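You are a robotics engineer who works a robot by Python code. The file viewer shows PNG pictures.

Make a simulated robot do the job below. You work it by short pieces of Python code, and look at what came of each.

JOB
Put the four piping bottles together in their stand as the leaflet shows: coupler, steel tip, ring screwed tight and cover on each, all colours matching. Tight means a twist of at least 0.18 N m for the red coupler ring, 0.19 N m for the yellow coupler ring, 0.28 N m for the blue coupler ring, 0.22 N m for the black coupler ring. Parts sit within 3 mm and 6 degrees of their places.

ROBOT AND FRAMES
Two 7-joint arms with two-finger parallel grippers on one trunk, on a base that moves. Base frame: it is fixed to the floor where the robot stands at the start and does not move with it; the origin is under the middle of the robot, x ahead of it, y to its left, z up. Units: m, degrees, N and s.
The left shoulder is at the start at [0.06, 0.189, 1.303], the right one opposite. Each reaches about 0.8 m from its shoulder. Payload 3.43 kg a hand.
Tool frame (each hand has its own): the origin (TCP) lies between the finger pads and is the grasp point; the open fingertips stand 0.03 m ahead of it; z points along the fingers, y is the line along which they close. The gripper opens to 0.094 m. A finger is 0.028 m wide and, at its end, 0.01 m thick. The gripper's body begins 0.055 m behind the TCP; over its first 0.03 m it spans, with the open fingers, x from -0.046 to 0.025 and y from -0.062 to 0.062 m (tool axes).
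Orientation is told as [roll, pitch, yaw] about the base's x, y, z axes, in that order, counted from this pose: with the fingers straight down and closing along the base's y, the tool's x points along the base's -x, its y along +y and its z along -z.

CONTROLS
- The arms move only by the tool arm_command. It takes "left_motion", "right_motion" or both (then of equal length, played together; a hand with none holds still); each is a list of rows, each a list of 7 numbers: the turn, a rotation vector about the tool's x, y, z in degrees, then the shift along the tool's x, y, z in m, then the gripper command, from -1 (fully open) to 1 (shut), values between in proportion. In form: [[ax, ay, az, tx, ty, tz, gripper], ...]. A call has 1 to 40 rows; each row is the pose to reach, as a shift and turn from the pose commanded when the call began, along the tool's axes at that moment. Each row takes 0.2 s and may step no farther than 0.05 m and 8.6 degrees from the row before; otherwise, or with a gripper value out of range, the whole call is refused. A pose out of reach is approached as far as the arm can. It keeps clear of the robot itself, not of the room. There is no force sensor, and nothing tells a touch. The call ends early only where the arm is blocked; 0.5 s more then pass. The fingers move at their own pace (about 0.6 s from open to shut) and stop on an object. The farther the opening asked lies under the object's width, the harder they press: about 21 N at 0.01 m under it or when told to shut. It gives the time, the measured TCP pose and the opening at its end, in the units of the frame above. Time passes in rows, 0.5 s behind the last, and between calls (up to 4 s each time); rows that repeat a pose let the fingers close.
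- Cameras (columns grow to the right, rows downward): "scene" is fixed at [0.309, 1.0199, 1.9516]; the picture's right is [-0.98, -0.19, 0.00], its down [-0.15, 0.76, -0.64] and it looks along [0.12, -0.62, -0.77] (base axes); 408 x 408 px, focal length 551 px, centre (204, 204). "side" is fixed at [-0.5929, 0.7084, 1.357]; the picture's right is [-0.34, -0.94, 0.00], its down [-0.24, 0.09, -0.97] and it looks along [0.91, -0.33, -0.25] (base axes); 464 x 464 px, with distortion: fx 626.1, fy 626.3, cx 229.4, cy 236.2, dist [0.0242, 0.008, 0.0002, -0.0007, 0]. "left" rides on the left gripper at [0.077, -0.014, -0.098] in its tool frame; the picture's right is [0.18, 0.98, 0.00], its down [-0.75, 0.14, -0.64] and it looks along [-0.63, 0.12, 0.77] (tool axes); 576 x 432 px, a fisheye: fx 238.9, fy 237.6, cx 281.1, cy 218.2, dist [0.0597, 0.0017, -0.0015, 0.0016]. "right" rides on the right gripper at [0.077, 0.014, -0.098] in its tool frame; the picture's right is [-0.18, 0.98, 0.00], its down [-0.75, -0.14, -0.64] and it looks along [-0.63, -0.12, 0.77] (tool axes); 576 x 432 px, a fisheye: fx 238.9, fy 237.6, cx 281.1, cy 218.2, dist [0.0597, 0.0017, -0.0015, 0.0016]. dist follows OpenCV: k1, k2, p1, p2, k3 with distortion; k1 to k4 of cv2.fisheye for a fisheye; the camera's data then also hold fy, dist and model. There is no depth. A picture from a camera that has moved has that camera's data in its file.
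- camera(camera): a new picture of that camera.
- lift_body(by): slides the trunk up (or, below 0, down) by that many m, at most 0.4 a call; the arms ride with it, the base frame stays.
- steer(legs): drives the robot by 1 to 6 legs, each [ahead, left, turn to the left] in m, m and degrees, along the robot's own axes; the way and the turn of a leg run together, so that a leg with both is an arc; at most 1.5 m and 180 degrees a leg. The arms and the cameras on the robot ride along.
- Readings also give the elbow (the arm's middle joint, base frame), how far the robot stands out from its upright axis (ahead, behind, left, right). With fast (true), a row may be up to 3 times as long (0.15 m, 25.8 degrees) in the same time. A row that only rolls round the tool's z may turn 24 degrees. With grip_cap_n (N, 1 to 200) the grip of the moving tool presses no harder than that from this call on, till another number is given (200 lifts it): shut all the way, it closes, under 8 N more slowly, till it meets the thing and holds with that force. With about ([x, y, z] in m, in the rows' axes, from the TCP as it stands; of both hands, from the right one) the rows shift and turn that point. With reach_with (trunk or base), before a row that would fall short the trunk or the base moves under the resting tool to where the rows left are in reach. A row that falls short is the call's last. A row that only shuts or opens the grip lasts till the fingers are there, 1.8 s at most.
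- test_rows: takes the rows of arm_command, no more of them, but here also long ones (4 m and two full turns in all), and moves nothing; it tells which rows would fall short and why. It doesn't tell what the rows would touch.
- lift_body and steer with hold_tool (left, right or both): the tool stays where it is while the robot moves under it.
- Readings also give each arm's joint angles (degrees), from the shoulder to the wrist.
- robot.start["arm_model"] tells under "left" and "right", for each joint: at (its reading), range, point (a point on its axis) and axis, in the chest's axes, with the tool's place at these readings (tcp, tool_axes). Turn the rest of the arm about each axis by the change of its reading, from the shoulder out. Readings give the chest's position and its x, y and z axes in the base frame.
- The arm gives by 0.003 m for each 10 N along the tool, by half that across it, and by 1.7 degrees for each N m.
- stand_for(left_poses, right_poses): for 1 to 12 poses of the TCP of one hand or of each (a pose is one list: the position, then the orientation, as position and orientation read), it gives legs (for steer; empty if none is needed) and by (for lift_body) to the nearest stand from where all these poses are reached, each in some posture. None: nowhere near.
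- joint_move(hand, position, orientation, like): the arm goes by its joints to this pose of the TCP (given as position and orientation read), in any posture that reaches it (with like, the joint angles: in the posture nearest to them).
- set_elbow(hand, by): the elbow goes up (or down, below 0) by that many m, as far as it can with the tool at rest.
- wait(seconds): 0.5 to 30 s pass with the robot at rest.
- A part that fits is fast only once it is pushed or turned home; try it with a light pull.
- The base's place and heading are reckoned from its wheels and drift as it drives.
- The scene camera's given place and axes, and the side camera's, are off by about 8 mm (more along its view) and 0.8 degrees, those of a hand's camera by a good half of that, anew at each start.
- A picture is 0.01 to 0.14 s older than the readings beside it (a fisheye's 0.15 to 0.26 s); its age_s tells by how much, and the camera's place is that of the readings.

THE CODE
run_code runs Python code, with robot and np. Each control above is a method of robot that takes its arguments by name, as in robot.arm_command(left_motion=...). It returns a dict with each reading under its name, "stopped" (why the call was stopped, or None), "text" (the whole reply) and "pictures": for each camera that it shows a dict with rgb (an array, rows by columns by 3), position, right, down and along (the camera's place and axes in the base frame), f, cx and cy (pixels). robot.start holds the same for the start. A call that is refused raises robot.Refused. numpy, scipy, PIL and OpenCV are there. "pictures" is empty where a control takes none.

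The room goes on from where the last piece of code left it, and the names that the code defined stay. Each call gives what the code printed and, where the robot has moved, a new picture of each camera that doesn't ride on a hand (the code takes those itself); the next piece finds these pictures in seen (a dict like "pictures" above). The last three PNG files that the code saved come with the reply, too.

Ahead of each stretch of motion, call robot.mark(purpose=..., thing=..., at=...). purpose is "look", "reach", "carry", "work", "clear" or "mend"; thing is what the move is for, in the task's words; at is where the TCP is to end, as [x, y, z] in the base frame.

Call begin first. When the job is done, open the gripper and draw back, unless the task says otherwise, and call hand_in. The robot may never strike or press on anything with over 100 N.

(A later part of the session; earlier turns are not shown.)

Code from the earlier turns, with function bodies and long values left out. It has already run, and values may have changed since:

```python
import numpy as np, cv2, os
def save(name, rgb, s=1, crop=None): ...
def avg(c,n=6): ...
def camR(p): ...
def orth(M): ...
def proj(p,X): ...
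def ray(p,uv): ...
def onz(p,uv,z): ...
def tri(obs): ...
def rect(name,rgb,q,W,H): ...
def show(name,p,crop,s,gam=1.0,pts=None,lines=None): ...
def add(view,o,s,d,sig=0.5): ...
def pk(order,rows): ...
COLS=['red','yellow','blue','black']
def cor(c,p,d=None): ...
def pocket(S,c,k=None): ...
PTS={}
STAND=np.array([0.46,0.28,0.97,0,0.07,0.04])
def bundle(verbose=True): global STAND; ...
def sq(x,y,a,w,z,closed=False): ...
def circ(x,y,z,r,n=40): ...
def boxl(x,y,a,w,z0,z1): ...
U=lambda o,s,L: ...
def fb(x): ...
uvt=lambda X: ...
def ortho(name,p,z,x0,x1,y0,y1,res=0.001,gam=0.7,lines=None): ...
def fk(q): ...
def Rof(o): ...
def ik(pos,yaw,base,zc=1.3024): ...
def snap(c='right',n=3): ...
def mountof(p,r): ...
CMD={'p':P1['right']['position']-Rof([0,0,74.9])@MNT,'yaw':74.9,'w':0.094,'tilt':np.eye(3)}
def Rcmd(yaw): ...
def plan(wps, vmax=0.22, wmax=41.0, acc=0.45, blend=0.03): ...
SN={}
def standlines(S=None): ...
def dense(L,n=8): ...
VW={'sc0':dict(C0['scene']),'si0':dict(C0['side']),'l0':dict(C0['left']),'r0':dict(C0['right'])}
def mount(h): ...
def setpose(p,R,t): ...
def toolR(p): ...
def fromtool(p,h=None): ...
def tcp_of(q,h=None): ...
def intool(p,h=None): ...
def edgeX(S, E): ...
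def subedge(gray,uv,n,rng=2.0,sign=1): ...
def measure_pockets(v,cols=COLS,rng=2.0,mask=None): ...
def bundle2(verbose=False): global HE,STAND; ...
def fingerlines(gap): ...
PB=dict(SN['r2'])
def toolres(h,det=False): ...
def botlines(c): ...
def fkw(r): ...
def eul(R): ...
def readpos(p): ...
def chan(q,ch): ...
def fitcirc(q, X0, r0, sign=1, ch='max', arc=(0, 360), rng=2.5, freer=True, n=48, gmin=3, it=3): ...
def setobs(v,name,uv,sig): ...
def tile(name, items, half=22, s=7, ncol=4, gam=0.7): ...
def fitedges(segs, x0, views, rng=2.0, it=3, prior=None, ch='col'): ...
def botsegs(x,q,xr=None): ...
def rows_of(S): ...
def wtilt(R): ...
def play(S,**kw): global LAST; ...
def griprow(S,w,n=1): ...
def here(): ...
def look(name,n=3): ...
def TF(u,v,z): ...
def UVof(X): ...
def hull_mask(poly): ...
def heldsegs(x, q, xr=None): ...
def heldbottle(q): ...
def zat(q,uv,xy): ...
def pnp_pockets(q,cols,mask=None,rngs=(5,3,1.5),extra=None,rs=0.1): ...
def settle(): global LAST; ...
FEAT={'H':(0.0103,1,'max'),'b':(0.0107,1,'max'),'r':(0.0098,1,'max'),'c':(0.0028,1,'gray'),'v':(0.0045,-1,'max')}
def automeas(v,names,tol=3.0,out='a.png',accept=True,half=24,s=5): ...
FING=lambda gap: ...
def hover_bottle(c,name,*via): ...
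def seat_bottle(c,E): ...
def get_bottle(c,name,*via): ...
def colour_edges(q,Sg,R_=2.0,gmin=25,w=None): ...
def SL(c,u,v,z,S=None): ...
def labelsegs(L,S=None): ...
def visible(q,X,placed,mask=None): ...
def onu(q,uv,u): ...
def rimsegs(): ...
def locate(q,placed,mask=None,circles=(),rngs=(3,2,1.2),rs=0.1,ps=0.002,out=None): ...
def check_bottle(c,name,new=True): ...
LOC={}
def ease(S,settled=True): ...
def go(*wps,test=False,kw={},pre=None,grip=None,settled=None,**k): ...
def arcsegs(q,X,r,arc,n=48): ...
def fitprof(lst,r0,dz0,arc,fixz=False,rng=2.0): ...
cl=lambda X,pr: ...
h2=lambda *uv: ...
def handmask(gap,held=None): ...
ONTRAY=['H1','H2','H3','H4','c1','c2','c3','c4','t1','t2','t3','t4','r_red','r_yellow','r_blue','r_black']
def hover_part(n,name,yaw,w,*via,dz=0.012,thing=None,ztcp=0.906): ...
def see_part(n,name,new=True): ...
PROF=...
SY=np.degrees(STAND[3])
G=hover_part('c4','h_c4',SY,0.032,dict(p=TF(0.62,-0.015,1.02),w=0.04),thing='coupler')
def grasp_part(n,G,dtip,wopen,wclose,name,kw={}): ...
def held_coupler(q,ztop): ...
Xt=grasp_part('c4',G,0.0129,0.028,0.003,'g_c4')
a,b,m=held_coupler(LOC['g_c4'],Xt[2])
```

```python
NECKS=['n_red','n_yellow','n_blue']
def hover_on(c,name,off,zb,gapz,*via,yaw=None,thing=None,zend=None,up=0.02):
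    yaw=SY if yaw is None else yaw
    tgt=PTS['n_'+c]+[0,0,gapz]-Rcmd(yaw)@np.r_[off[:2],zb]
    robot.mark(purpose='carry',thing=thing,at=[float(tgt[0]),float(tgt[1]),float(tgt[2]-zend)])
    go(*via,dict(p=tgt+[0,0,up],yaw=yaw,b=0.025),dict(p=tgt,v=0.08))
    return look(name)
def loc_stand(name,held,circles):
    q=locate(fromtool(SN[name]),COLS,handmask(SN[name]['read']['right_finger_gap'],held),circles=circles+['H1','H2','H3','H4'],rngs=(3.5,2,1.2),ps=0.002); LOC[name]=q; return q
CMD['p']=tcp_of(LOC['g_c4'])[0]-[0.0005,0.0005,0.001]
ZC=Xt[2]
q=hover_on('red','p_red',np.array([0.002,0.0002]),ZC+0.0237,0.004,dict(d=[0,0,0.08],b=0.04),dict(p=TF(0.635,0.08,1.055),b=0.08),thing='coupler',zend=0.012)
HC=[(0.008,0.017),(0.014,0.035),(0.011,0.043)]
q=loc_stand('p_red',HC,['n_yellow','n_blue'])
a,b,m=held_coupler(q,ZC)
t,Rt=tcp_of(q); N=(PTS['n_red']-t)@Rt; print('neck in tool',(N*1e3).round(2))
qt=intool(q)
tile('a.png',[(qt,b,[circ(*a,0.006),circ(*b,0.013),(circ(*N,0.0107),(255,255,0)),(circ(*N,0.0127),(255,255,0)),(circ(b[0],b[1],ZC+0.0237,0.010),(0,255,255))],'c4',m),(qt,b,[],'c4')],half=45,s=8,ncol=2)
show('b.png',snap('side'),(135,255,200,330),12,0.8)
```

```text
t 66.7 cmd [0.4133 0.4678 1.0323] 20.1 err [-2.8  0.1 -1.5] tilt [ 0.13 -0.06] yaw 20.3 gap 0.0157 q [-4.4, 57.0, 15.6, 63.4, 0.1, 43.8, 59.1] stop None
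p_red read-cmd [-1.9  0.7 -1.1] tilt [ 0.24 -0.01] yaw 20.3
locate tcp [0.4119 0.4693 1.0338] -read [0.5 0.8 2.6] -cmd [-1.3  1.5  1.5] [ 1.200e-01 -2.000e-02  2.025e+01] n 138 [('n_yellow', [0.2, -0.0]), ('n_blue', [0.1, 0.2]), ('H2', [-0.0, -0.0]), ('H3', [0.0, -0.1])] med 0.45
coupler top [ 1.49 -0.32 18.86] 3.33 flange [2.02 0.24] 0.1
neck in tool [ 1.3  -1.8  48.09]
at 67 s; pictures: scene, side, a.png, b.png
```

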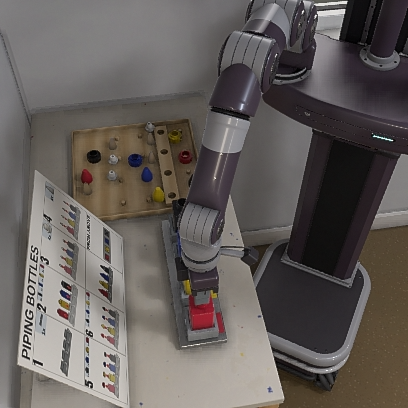

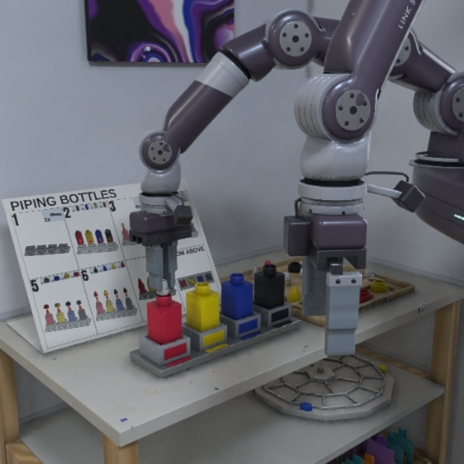

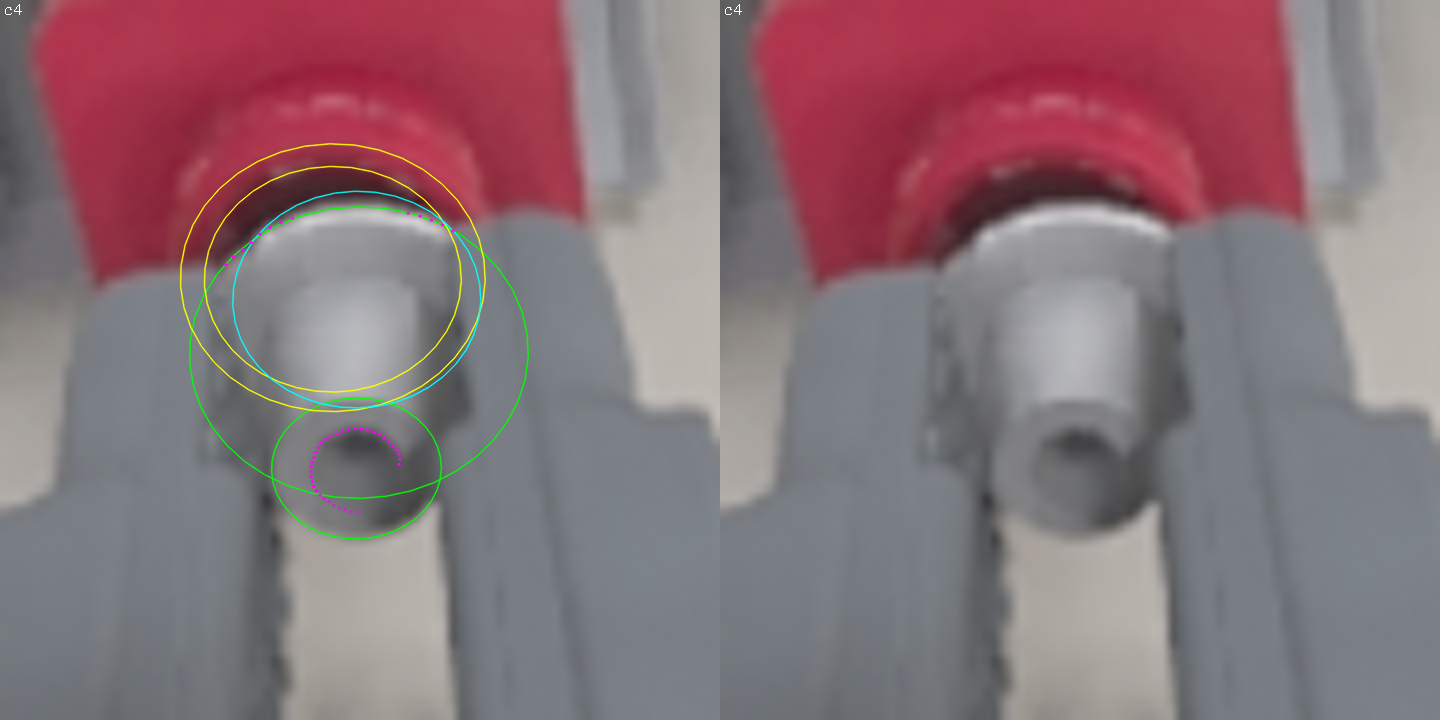

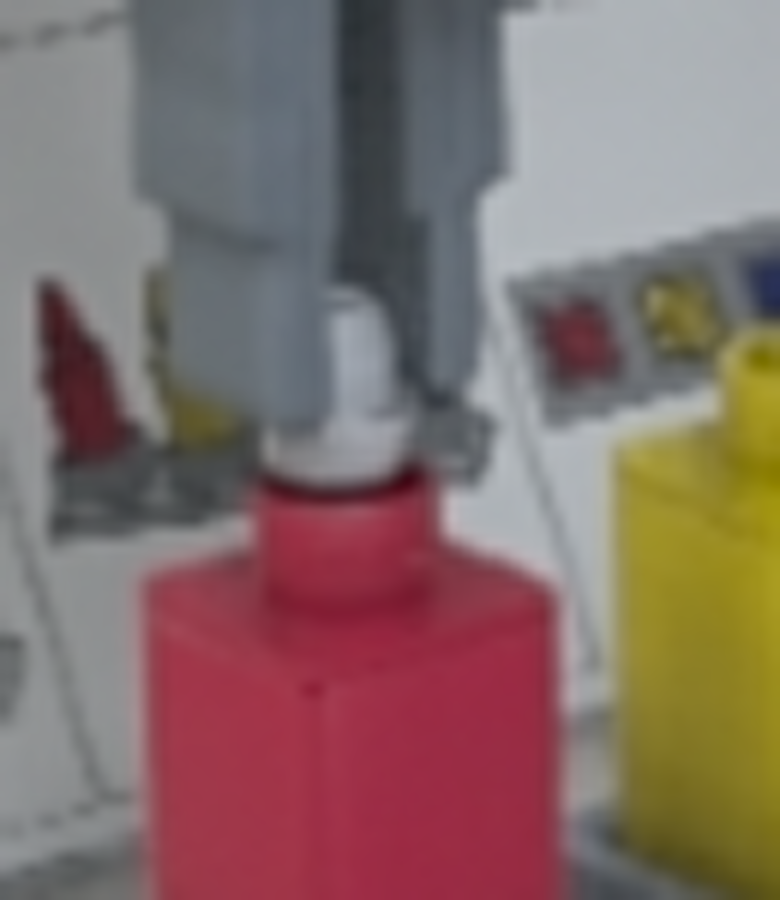

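```python
def insert(q,c,off,zseat,press,zclear,v=0.03,kw={}):
    # zseat: tool z of the point that ends at the neck top ; zclear: how far to drop while shifting
    t,Rt=tcp_of(q); N=(PTS['n_'+c]-t)@Rt; CMD['p']=t.copy()
    d=Rt@np.r_[N[:2]-off[:2],0]; d[2]=0; drop=N[2]-zseat+press; print('shift',(d*1e3).round(2),'drop',round(drop*1e3,1))
    return go(dict(d=d+[0,0,-zclear],v=0.02,b=0.001),dict(d=[0,0,-(drop-zclear)],v=v),kw=kw)
robot.mark(purpose='work',thing='coupler',at=[float(v) for v in PTS['n_red']+[0,0,0.035]])
insert(LOC['p_red'],'red',np.array([0.0017,0.0]),ZC+0.016,0.002,0.002)
look('i_red'); q=loc_stand('i_red',HC,['n_yellow','n_blue'])
a,b,m=held_coupler(q,ZC)
t,Rt=tcp_of(q); N=(PTS['n_red']-t)@Rt; print('neck in tool',(N*1e3).round(2))
qt=intool(q)
tile('a.png',[(qt,b,[circ(*a,0.006),circ(*b,0.013),(circ(*N,0.0127),(255,255,0))],'c4',m),(qt,b,[],'c4')],half=45,s=8,ncol=2)
show('b.png',snap('side'),(135,255,200,330),12,0.8)
```

```text
shift [ 1.   -1.55  0.  ] drop 15.2
t 67.9 cmd [0.4129 0.4678 1.0186] 20.1 err [ 0.3 -1.4  1.3] tilt [ 0.13 -0.06] yaw 20.3 gap 0.0157 q [-4.2, 58.6, 15.8, 62.5, 0.1, 42.9, 58.8] stop None
i_red read-cmd [ 0.2 -0.9  1.4] tilt [ 0.16 -0.04] yaw 20.25
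locate tcp [0.4133 0.4675 1.0206] -read [0.2 0.7 0.6] -cmd [ 0.4 -0.3  2. ] [ 0.22 -0.09 20.24] n 139 [('n_yellow', [0.1, -0.0]), ('n_blue', [0.0, 0.2]), ('H2', [0.1, -0.1])] med 0.37
coupler top [ 1.42 -0.22 18.86] 3.37 flange [1.99 0.2 ] 0.06
neck in tool [ 2.01  0.35 34.89]
at 68 s; pictures: scene, side, a.png, b.png
```

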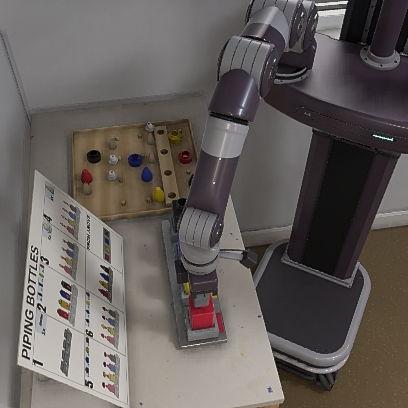

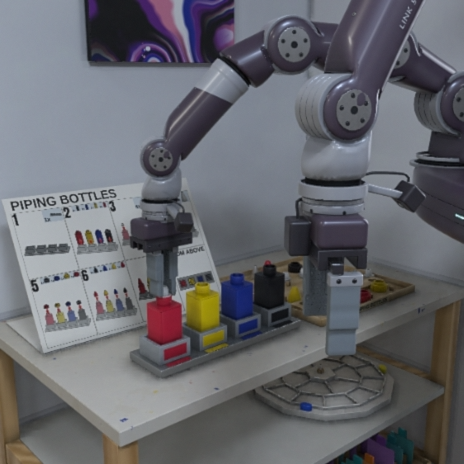

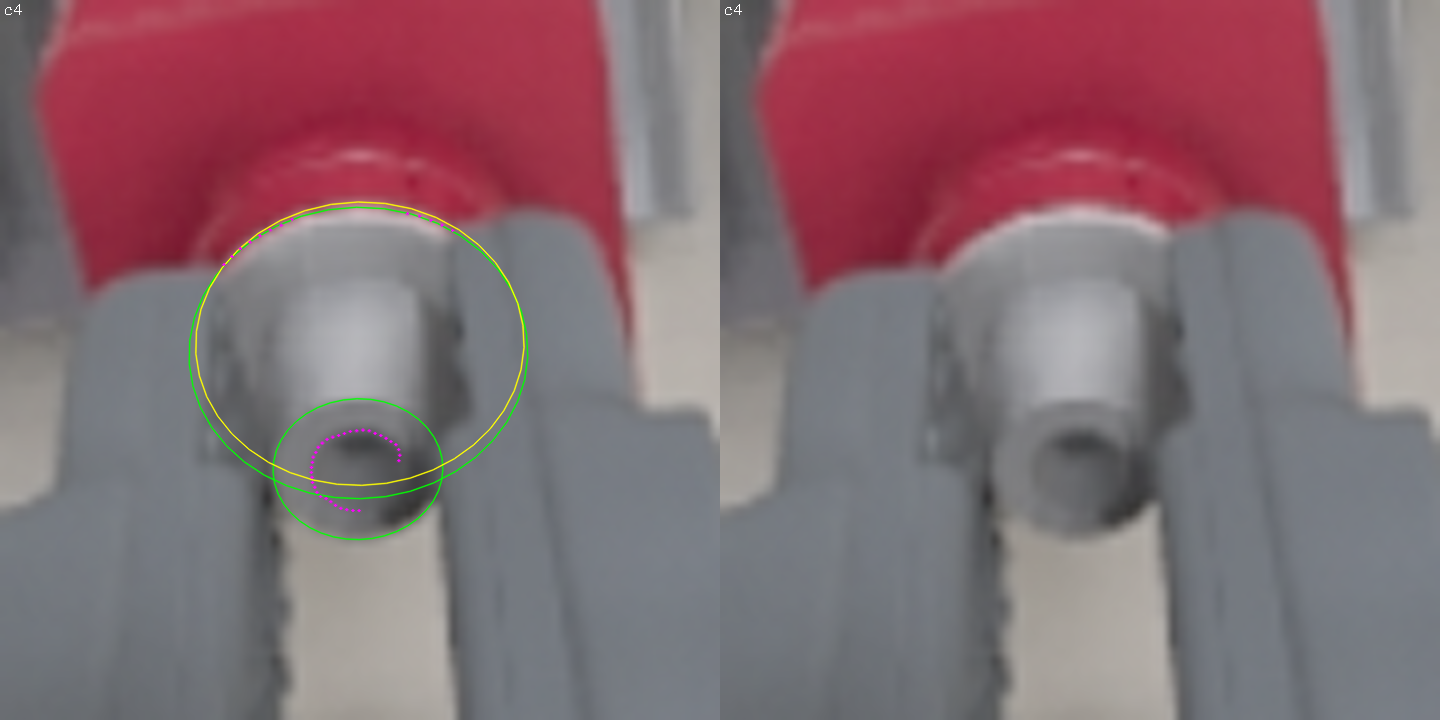

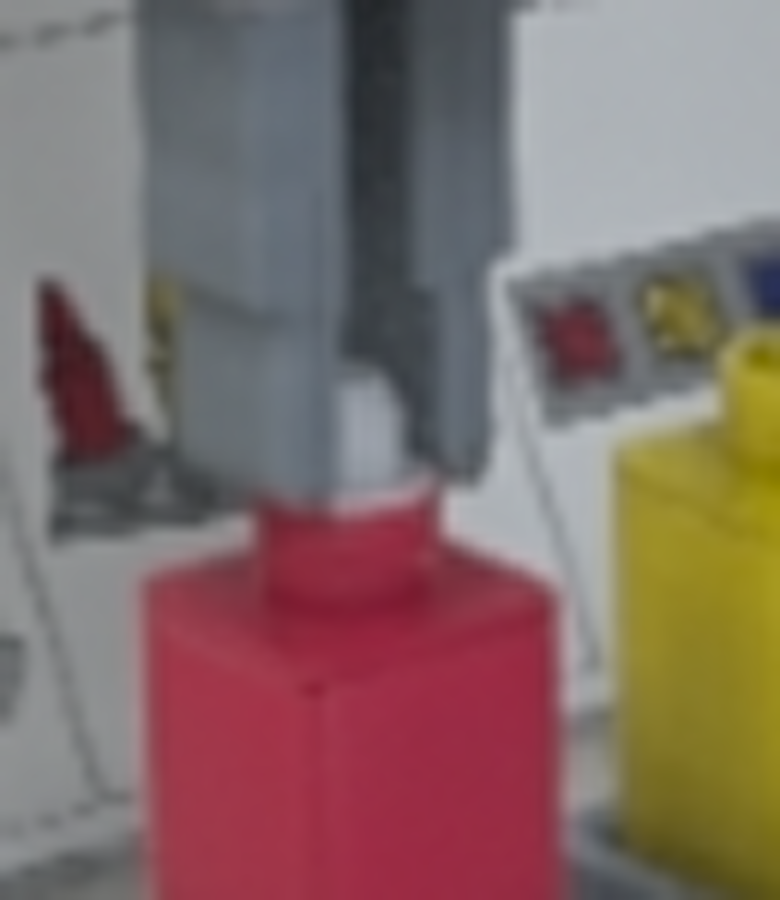

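```python
go(dict(d=[0,0,-0.002],v=0.02))
look('i_red2'); q=loc_stand('i_red2',HC,['n_yellow','n_blue']); a,b,m=held_coupler(q,ZC)
t,Rt=tcp_of(q); N=(PTS['n_red']-t)@Rt; print('neck in tool',(N*1e3).round(2))
def release(thing,w,up):
    robot.mark(purpose='clear',thing=thing,at=[float(v) for v in CMD['p']+[0,0,up]])
    pre=griprow(here(),w)[1:]
    go(dict(d=[0,0,up]),pre=pre)
release('coupler',0.032,0.034)
look('uc_red'); q=loc_stand('uc_red',[(0.014,0.035),(0.014,0.07)],['n_yellow','n_blue'])
X=PTS['n_red']+[0,0,0.016]; f=fitcirc(q,X,0.0032,ch='gray',rng=3); print((UVof(f['X'])-UVof(X))*1e3,f['r'])
tile('a.png',[(q,X-[0,0,0.012],cl(X,PROF['c']),'c',f['m']),(q,X-[0,0,0.012],[],'c')],half=45,s=8,ncol=2)
show('b.png',snap('side'),(135,255,200,330),12,0.8)
```

```text
t 68.5 cmd [0.4129 0.4678 1.0166] 20.1 err [ 0.3 -1.4  3.2] tilt [ 0.26 -0.12] yaw 20.3 gap 0.0156 q [-4.2, 58.6, 15.8, 62.5, 0.1, 42.8, 58.7] stop None
i_red2 read-cmd [ 0.8 -0.7  3.5] tilt [0.2  0.01] yaw 20.35
locate tcp [0.4133 0.4679 1.0201] -read [-0.3  0.8 -0.1] -cmd [0.4 0.1 3.5] [ 0.18 -0.04 20.27] n 138 [('n_yellow', [0.1, -0.0]), ('n_blue', [0.1, 0.1]), ('H2', [-0.1, -0.1])] med 0.4
coupler top [ 1.2  -0.07 18.86] 3.32 flange [1.93 0.1 ] 0.07
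neck in tool [ 2.14  0.07 34.35]
t 70.3 cmd [0.4129 0.4678 1.0506] 20.1 err [ 1.9 -2.1 -2.1] tilt [-0.38 -0.14] yaw 20.2 gap 0.0318 q [-4.3, 54.9, 15.3, 64.4, -0.2, 45.6, 59.0] stop None
uc_red read-cmd [ 1.7 -1.  -2.2] tilt [-0.29 -0.1 ] yaw 20.35
locate tcp [0.4134 0.4681 1.0485] -read [-1.2  1.3  0.1] -cmd [ 0.5  0.3 -2. ] [-0.26  0.06 20.28] n 136 [('n_yellow', [0.0, 0.0]), ('n_blue', [0.1, 0.2]), ('H2', [0.0, -0.0]), ('H3', [-0.1, -0.2])] med 0.49
[0.13187823 0.39581221] 0.0033186632931119127
at 70 s; pictures: scene, side, a.png, b.png
```

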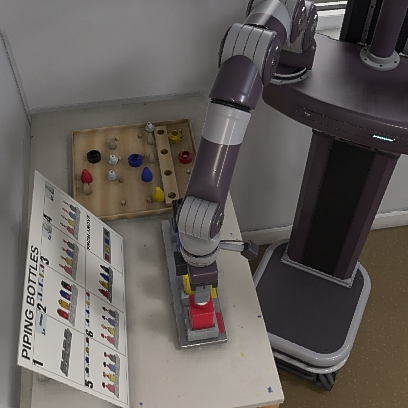

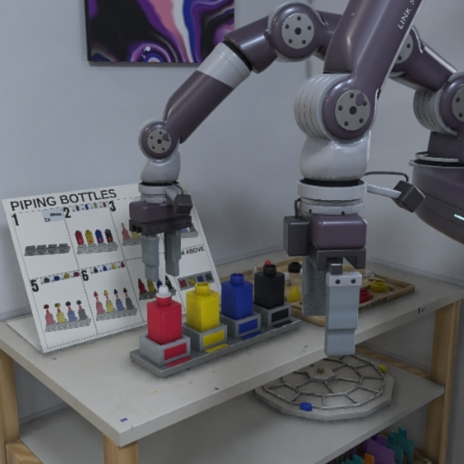

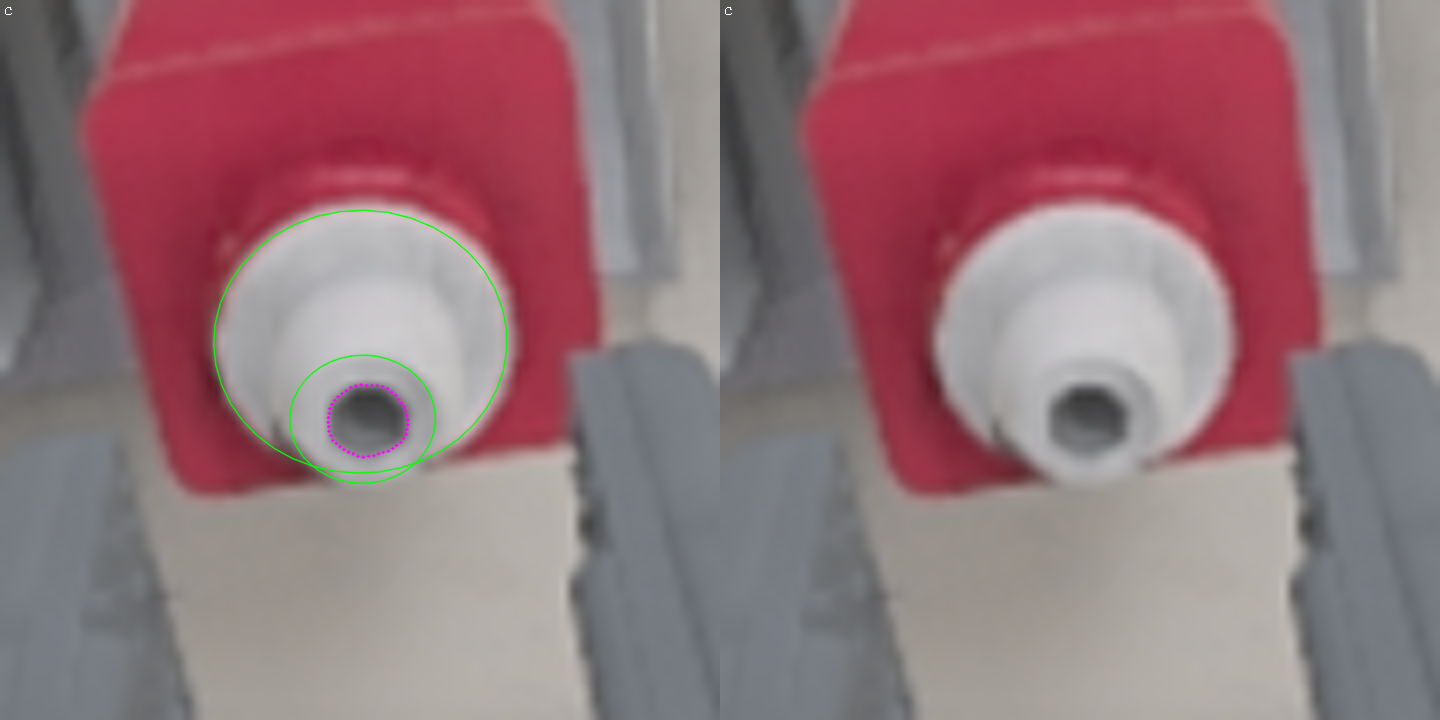

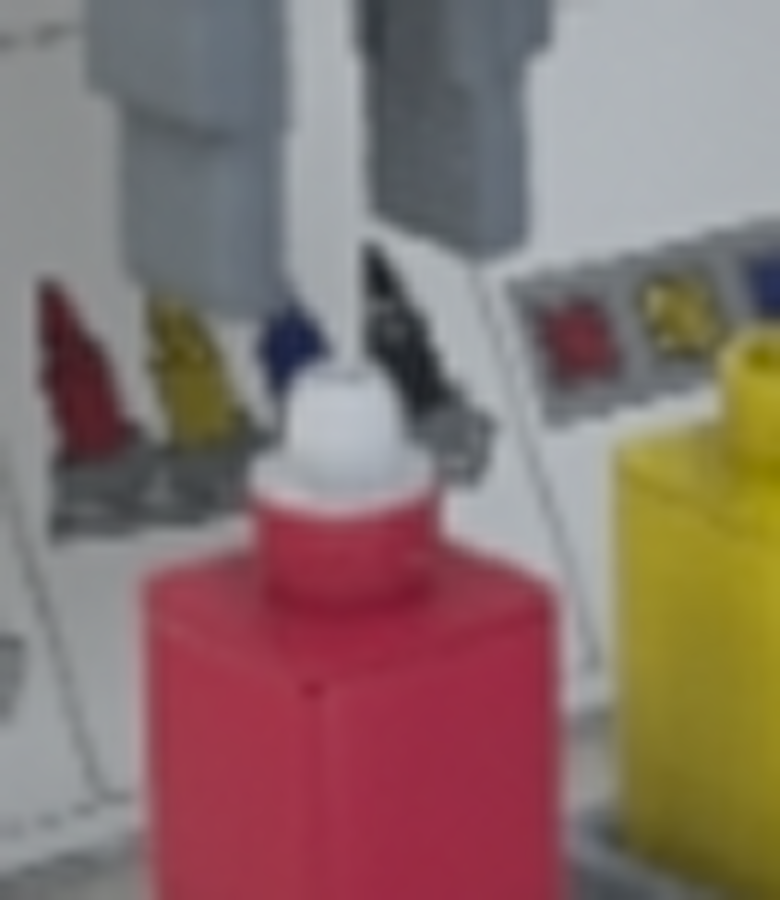

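```python
PTS['cr']=PTS['n_red']+TF(0.0001,0.0003,0.016)
def fetch_coupler(n,c,circles,yaw=None,via=()):
    global ZC,OFF
    yaw=SY if yaw is None else yaw
    G=hover_part(n,'h_'+n,yaw,0.032,*via,thing='coupler')
    assert np.linalg.norm(G[0]-PTS[n])<0.0012
    Xt=grasp_part(n,G,0.0129,0.028,0.003,'g_'+n); ZC=Xt[2]; assert 0.013<LAST['right_finger_gap']<0.018
    a,b,m=held_coupler(LOC['g_'+n],ZC); OFF=np.array([b[0]-0.0002,0.0])
    CMD['p']=0.5*(CMD['p']+tcp_of(LOC['g_'+n])[0]); uvn=UVof(PTS['n_'+c])
    hover_on(c,'p_'+c,OFF,ZC+0.0237,0.004,dict(d=[0,0,0.07],b=0.04),dict(p=TF(0.61,uvn[1]-0.12,1.05),b=0.08),thing='coupler',zend=0.012)
    return see_coupler(c,circles)
def see_coupler(c,circles):
    global OFF
    q=loc_stand('p_'+c,HC,circles); a,b,m=held_coupler(q,ZC); OFF=np.array([0.6*b[0]+0.4*a[0],0.0])
    t,Rt=tcp_of(q); N=(PTS['n_'+c]-t)@Rt; print('neck in tool',(N*1e3).round(2)); qt=intool(q)
    tile('b.png',[(qt,b,[circ(*a,0.006),circ(*b,0.013),(circ(*N,0.0107),(255,255,0)),(circ(*N,0.0127),(255,255,0))],c,m),(qt,b,[],'')],half=45,s=7,ncol=2)
CMD['p']=tcp_of(LOC['uc_red'])[0]+[-0.0003,-0.0002,0.001]
fetch_coupler('c3','yellow',['n_blue','cr'],via=[dict(p=TF(0.63,0.05,1.04),b=0.1)])
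```

```text
t 75.0 cmd [0.7207 0.0826 0.9313] 20.1 err [ 0.2 -2.4 -2.1] tilt [-0.28 -0.1 ] yaw 20.2 gap 0.0318 q [58.9, 55.3, 29.0, 75.7, -0.6, 19.9, -3.7] stop None
h_c3 read-cmd [ 0.3 -1.  -1.9] tilt [-0.26  0.02] yaw 20.23
locate tcp [0.7207 0.0814 0.9303] -read [-0.3 -0.2  0.8] -cmd [-0.  -1.2 -1.1] [-0.23  0.12 20.29] n 0 [('c2', [0.0, 0.1]), ('t2', [-0.1, 0.1]), ('t3', [0.0, -0.0]), ('r_blue', [0.0, -0.2])] med 0.19
c3 moved [-0.12  0.    0.  ] r 3.27 rms 0.01 in tool [-0.42  1.34 40.92]
t 76.9 cmd [0.7206 0.0826 0.9064] 20.1 err [-0.1 -2.5 -0.5] tilt [0.08 0.35] yaw 20.2 gap 0.0249 q [59.2, 60.0, 28.6, 72.2, 0.7, 19.3, -5.2] stop None
g_c3 read-cmd [-0.2 -1.4 -0.5] tilt [0.09 0.43] yaw 20.19
locate tcp [0.7204 0.0813 0.9055] -read [-0.   0.1 -0.4] -cmd [-0.2 -1.3 -0.9] [ 0.24  0.37 20.22] n 0 [('c2', [0.0, 0.1]), ('t2', [-0.0, 0.1]), ('t3', [0.0, -0.0]), ('r_blue', [0.0, -0.3])] med 0.12
expected top in tool [-0.76  1.06 16.22]
Traceback (most recent call last):
  File "code52", line 19, in <module>
    fetch_coupler('c3','yellow',['n_blue','cr'],via=[dict(p=TF(0.63,0.05,1.04),b=0.1)])
    ~~~~~~~~~~~~~^^^^^^^^^^^^^^^^^^^^^^^^^^^^^^^^^^^^^^^^^^^^^^^^^^^^^^^^^^^^^^^^^^^^^^
  File "code52", line 8, in fetch_coupler
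    Xt=grasp_part(n,G,0.0129,0.028,0.003,'g_'+n); ZC=Xt[2]; assert 0.013<LAST['right_finger_gap']<0.018
                                                                   ^^^^^^^^^^^^^^^^^^^^^^^^^^^^^^^^^^^^
AssertionError
at 77 s; pictures: scene, side, a.png
```

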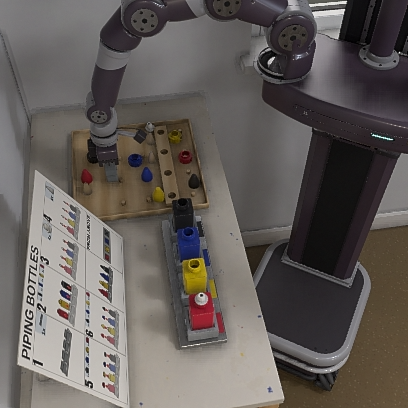

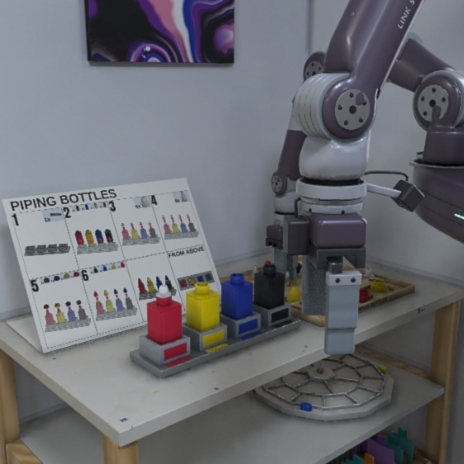

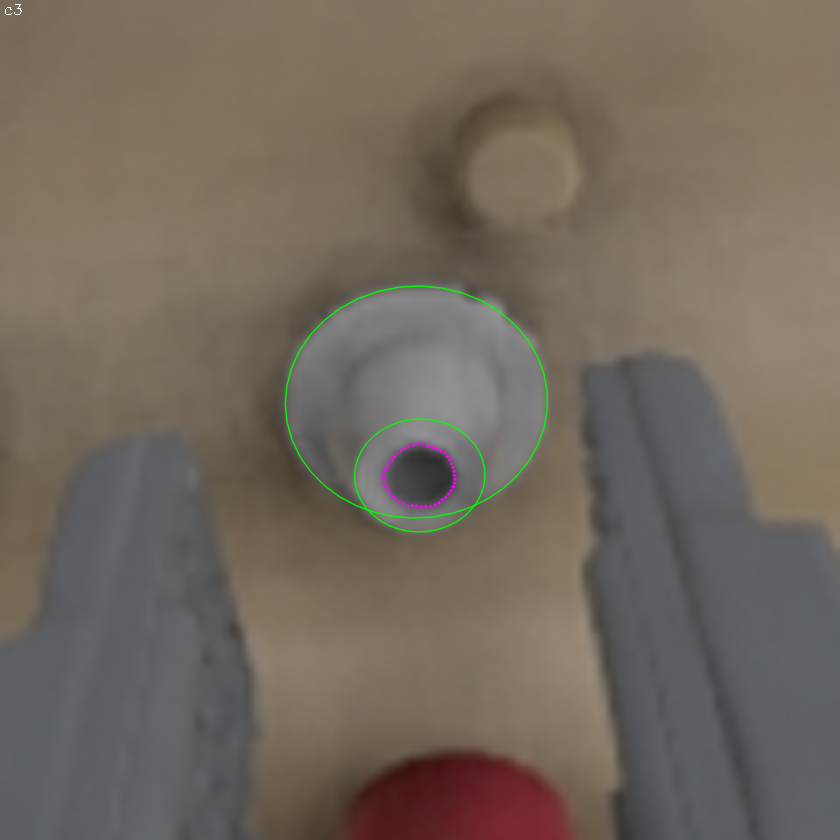

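```python
qt=intool(LOC['g_c3']); a,b,m=held_coupler(LOC['g_c3'],ZC)
tile('a.png',[(qt,b,[circ(*a,0.006),circ(*b,0.013)],'c3',m),(qt,b,[],'')],half=45,s=8,ncol=2)
```

```text
coupler top [-1.24 -1.13 16.22] 3.34 flange [-0.94 -0.7 ] 0.36
at 77 s; pictures: a.png
```

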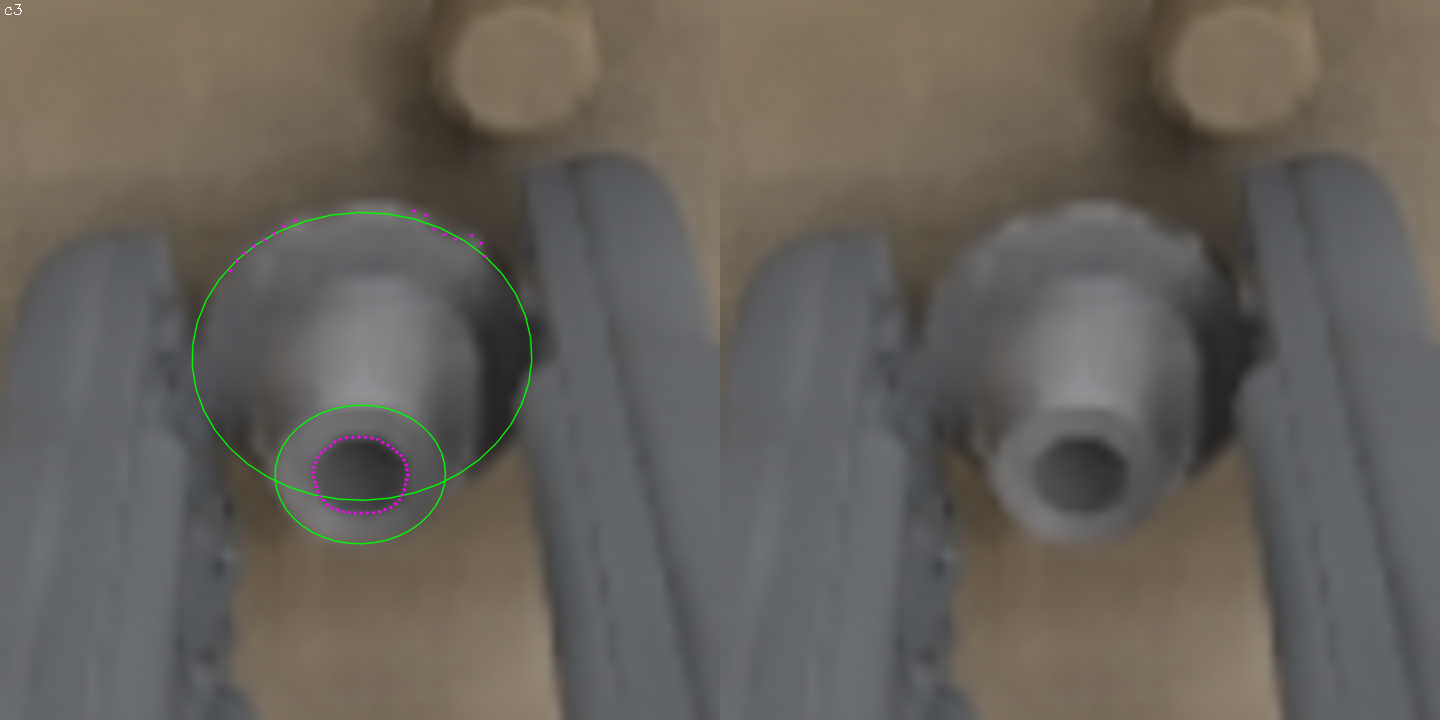

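```python
robot.mark(purpose='mend',thing='coupler',at=[float(v) for v in CMD['p']+[0,0,0.003]])
S=griprow(here(),0.030)[1:]; s=S[-1].copy(); s[2]+=0.003; S=griprow(np.vstack([S,s]),0.003); play(S)
q=look('g_c3b'); q=locate(q,COLS,handmask(LAST['right_finger_gap'],[(0.02,0.02),(0.02,0.04)]),circles=ONTRAY,rngs=(3,2,1.5),ps=0.0015); LOC['g_c3']=q
t,Rt=tcp_of(q); ZC=((PTS['c3']-t)@Rt)[2]
qt=intool(q); a,b,m=held_coupler(q,ZC)
tile('a.png',[(qt,b,[circ(*a,0.006),circ(*b,0.013)],'c3',m),(qt,b,[],'')],half=45,s=8,ncol=2)
```

```text
t 78.1 cmd [0.7206 0.0826 0.9094] 20.1 err [-0.7 -1.5 -0. ] tilt [ 0.26 -0.12] yaw 20.2 gap 0.0153 q [59.1, 59.3, 28.8, 72.8, 0.5, 18.9, -4.9] stop None
g_c3b read-cmd [-0.2 -0.6 -0.1] tilt [ 0.11 -0.03] yaw 20.13
locate tcp [0.7204 0.082  0.9092] -read [ 0.  -0.  -0.1] -cmd [-0.2 -0.6 -0.2] [ 0.09 -0.05 20.27] n 0 [('c2', [0.0, -0.0]), ('t2', [-0.1, 0.1]), ('t3', [0.0, 0.1]), ('r_blue', [0.0, -0.2])] med 0.16
coupler top [-2.08 -0.18 19.9 ] 3.32 flange [-2.06 -0.58] 0.17
at 78 s; pictures: scene, side, a.png
```

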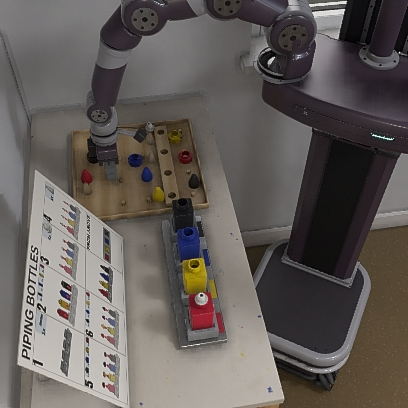

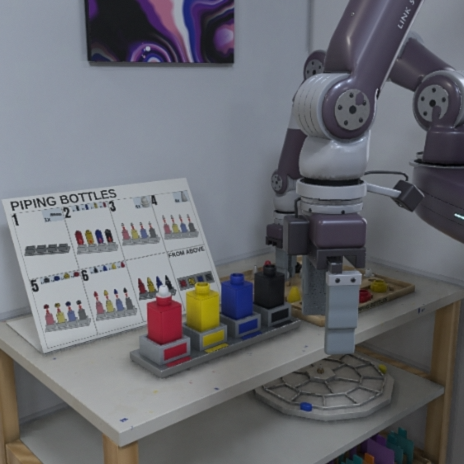

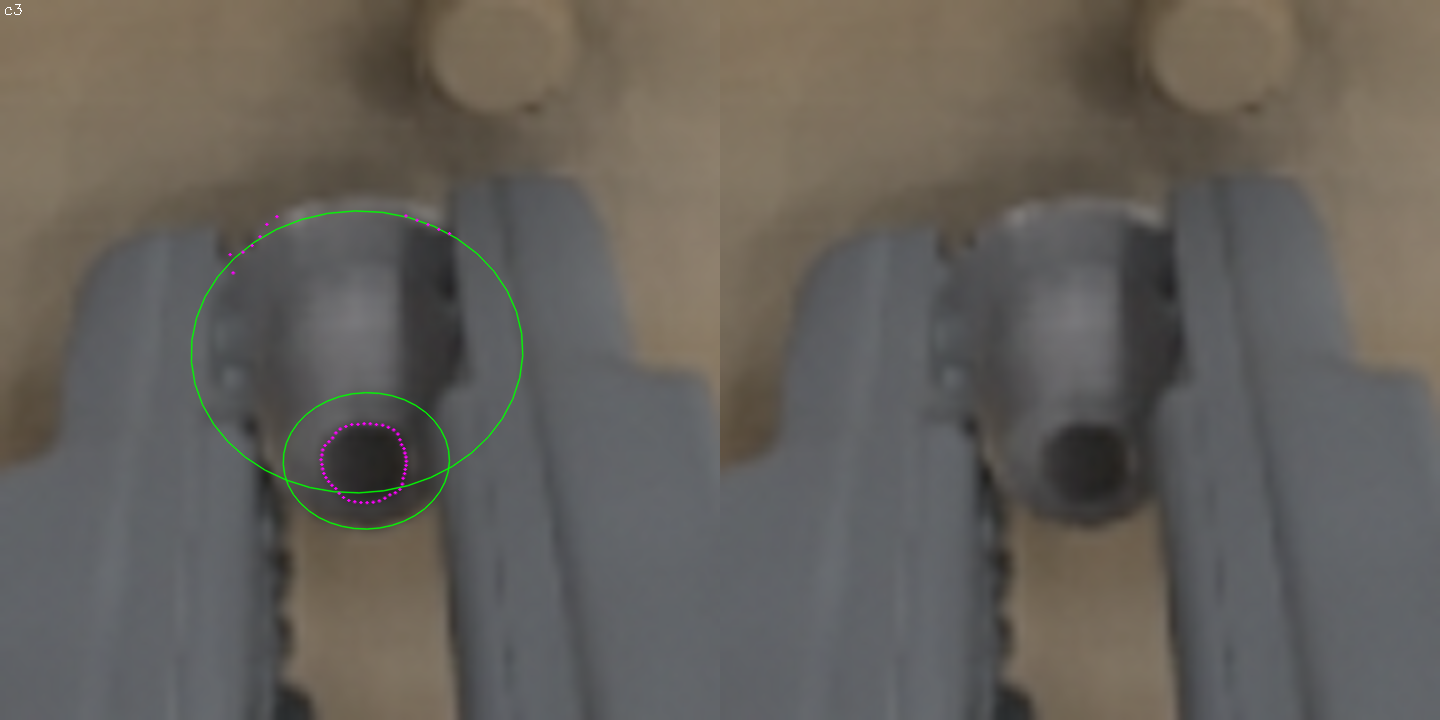

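```python
def carry_coupler(n,c,circles):
    global OFF
    a,b,m=held_coupler(LOC['g_'+n],ZC); OFF=np.array([0.5*(a[0]+b[0]),0.0])
    CMD['p']=0.5*(CMD['p']+tcp_of(LOC['g_'+n])[0]); uvn=UVof(PTS['n_'+c])
    hover_on(c,'p_'+c,OFF,ZC+0.0237,0.004,dict(d=[0,0,0.06],b=0.04),dict(p=TF(0.61,uvn[1]-0.12,1.05),b=0.08),thing='coupler',zend=0.012)
    see_coupler(c,circles)
carry_coupler('c3','yellow',['n_blue','cr'])
```

```text
coupler top [-2.08 -0.18 19.9 ] 3.32 flange [-2.06 -0.58] 0.17
t 82.8 cmd [0.4388 0.3871 1.0333] 20.1 err [ 1.4 -1.   0.7] tilt [ 0.26 -0.12] yaw 20.2 gap 0.0154 q [1.2, 42.3, 25.2, 81.7, 0.0, 30.6, 53.6] stop None
p_yellow read-cmd [1.2 0.6 1.1] tilt [ 0.2  -0.06] yaw 20.26
locate tcp [0.4389 0.3874 1.035 ] -read [-1.1 -0.3  0.6] -cmd [0.1 0.3 1.7] [ 0.1  -0.09 20.28] n 140 [('n_blue', [0.1, 0.2]), ('cr', [-0.2, -0.0]), ('H1', [-0.3, -0.2]), ('H2', [-0.1, -0.2]), ('H3', [-0.1, -0.1])] med 0.46
coupler top [-2.18  0.09 19.9 ] 3.46 flange [-0.89 -0.02] 0.07
neck in tool [-1.79 -0.33 49.32]
at 83 s; pictures: scene, side, b.png
```

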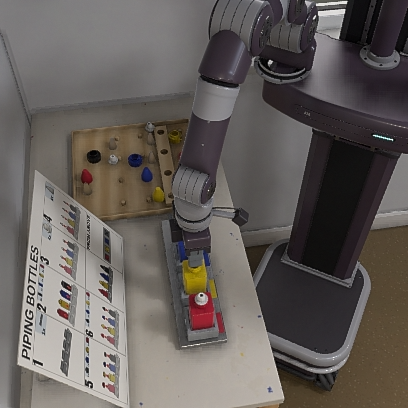

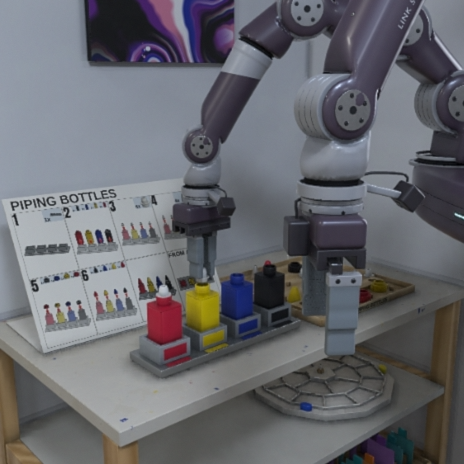

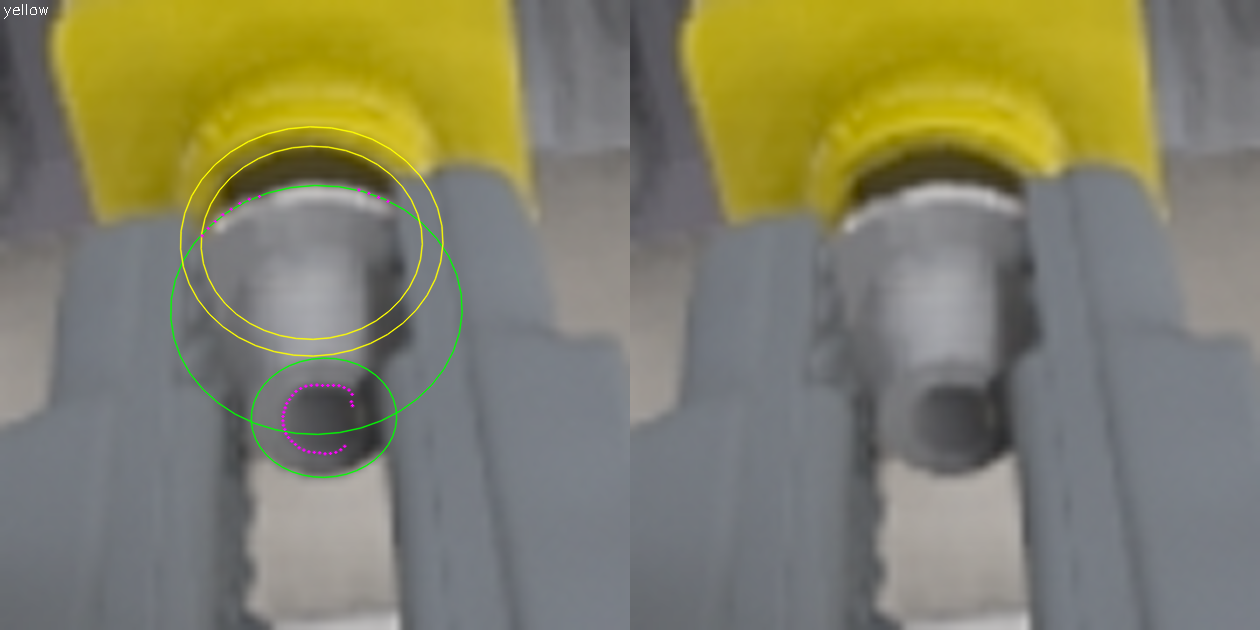

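```python
def seat_coupler(c,circles):
    robot.mark(purpose='work',thing='coupler',at=[float(v) for v in PTS['n_'+c]+[0,0,ZC+0.016]])
    insert(LOC['p_'+c],c,OFF,ZC+0.016,0.003,0.002)
    look('i_'+c); q=loc_stand('i_'+c,HC,circles); a,b,m=held_coupler(q,ZC)
    t,Rt=tcp_of(q); N=(PTS['n_'+c]-t)@Rt; print('neck in tool',(N*1e3).round(2),'gap under flange',((N[2]-ZC-0.016)*1e3).round(2))
    assert N[2]-ZC-0.016<0.001
    release('coupler',0.032,0.034)
    look('uc_'+c); q=loc_stand('uc_'+c,[(0.014,0.035),(0.014,0.07)],circles)
    X=PTS['n_'+c]+[0,0,0.016]; f=fitcirc(q,X,0.0032,ch='gray',rng=3); e=UVof(f['X'])-UVof(X); print('placed',e*1e3,f['r'])
    tile('c.png',[(q,X-[0,0,0.012],cl(X,PROF['c']),c,f['m']),(q,X-[0,0,0.012],[],'')],half=45,s=6,ncol=2)
    assert np.linalg.norm(e)<0.0013
    CMD['p']=0.5*(CMD['p']+tcp_of(q)[0]); return f['X']
def fetch_coupler(n,c,circles,yaw=None,via=(),tol=0.0012):
    global ZC
    G=hover_part(n,'h_'+n,SY if yaw is None else yaw,0.032,*via,thing='coupler',ztcp=0.908)
    assert np.linalg.norm(G[0]-PTS[n])<tol
    Xt=grasp_part(n,G,0.0110,0.028,0.003,'g_'+n); ZC=Xt[2]; assert 0.013<LAST['right_finger_gap']<0.018
    carry_coupler(n,c,circles)
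PTS['cy']=seat_coupler('yellow',['n_blue','cr'])
fetch_coupler('c2','blue',['cy','cr'],via=[dict(p=TF(0.63,0.0,1.04),b=0.1)])
```

```text
shift [ 0.48 -0.17  0.  ] drop 16.4
t 84.1 cmd [0.4394 0.3872 1.0186] 20.1 err [-0.5 -0.3  0.1] tilt [ 0.26 -0.12] yaw 20.2 gap 0.0154 q [1.2, 44.5, 25.6, 80.4, 0.0, 29.2, 53.5] stop None
i_yellow read-cmd [ 0.4 -0.   0.7] tilt [ 0.08 -0.01] yaw 20.29
locate tcp [0.44   0.3877 1.0193] -read [0.2 0.5 0. ] -cmd [0.6 0.5 0.7] [4.000e-02 1.000e-02 2.031e+01] n 136 [('n_blue', [0.1, 0.2]), ('cr', [-0.1, 0.0]), ('H1', [-0.1, -0.1]), ('H2', [-0.3, -0.2]), ('H3', [-0.1, -0.2])] med 0.47
coupler top [-2.19 -0.03 19.9 ] 3.38 flange [-1.7  -1.19] 0.23
neck in tool [-0.79 -0.19 33.63] gap under flange -2.27
t 85.9 cmd [0.4394 0.3872 1.0526] 20.1 err [-0.9 -1.4 -1.2] tilt [ 0.16 -0.15] yaw 20.2 gap 0.0316 q [1.1, 40.0, 24.7, 82.8, 0.0, 32.3, 53.6] stop None
uc_yellow read-cmd [-0.  -0.5 -1.8] tilt [ 0.   -0.17] yaw 20.25
locate tcp [0.4395 0.3876 1.0511] -read [0.1 0.9 0.3] -cmd [ 0.1  0.4 -1.5] [ 0.06 -0.08 20.29] n 137 [('n_blue', [0.0, 0.2]), ('cr', [-0.1, 0.0]), ('H1', [-0.2, -0.2]), ('H2', [0.0, -0.2]), ('H3', [-0.0, -0.2])] med 0.42
placed [0.07168223 0.55685895] 0.0033602099787613735
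t 90.6 cmd [0.7346 0.0262 0.9313] 20.1 err [-0.2 -1.4 -0.2] tilt [ 0.22 -0.02] yaw 20.2 gap 0.0316 q [66.8, 56.2, 28.8, 74.5, 0.3, 20.4, -12.5] stop None
h_c2 read-cmd [ 0.7 -0.3 -0.7] tilt [-0.   -0.07] yaw 20.21
locate tcp [0.735  0.0271 0.9305] -read [-0.3  1.2 -0.1] -cmd [ 0.5  0.9 -0.8] [-1.00e-02 -8.00e-02  2.03e+01] n 0 [('c1', [0.0, -0.2]), ('t1', [-0.0, 0.0]), ('t3', [0.1, 0.0]), ('t4', [0.3, -0.1]), ('r_blue', [-0.3, 0.2])] med 0.28
c2 moved [-0.19  0.08  0.  ] r 3.26 rms 0.11 in tool [ 0.97 -0.53 41.25]
t 92.2 cmd [0.7344 0.0262 0.9083] 20.1 err [-0.2 -1.6  0.8] tilt [0.06 0.13] yaw 20.2 gap 0.0152 q [67.0, 60.1, 28.7, 71.7, 0.0, 19.7, -12.3] stop None
g_c2 read-cmd [-0.4 -0.3  0.7] tilt [0.03 0.23] yaw 20.23
locate tcp [0.7342 0.0256 0.9096] -read [ 0.2 -0.3  0.7] -cmd [-0.2 -0.6  1.4] [ 0.09  0.19 20.26] n 0 [('t1', [0.0, -0.1]), ('t3', [0.1, 0.1]), ('r_blue', [-0.1, -0.0])] med 0.25
expected top in tool [-0.44  0.5  20.36]
coupler top [-1.17 -0.09 20.36] 2.92 flange [-1.54 -0.91] 0.26
t 96.6 cmd [0.468  0.3086 1.0338] 20.1 err [-0.6 -3.  -1.6] tilt [0.06 0.13] yaw 20.2 gap 0.0152 q [8.8, 32.4, 32.5, 94.6, 0.5, 20.5, 45.4] stop None
p_blue read-cmd [-1.  -1.4 -0.4] tilt [-0.05  0.17] yaw 20.2
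locate tcp [0.4669 0.309  1.033 ] -read [-0.1  1.8 -0.3] -cmd [-1.1  0.5 -0.7] [1.000e-02 1.400e-01 2.024e+01] n 131 [('cy', [0.0, 0.1]), ('cr', [-0.0, -0.1]), ('H1', [-0.1, -0.1]), ('H2', [-0.0, -0.1]), ('H3', [0.0, -0.1]), ('H4', [0.0, -0.2])] med 0.53
coupler top [-1.640e+00  2.000e-02  2.036e+01] 3.27 flange [-0.68  0.07] 0.06
neck in tool [-2.37 -0.83 47.34]
at 97 s; pictures: scene, side, c.png, a.png, b.png
```

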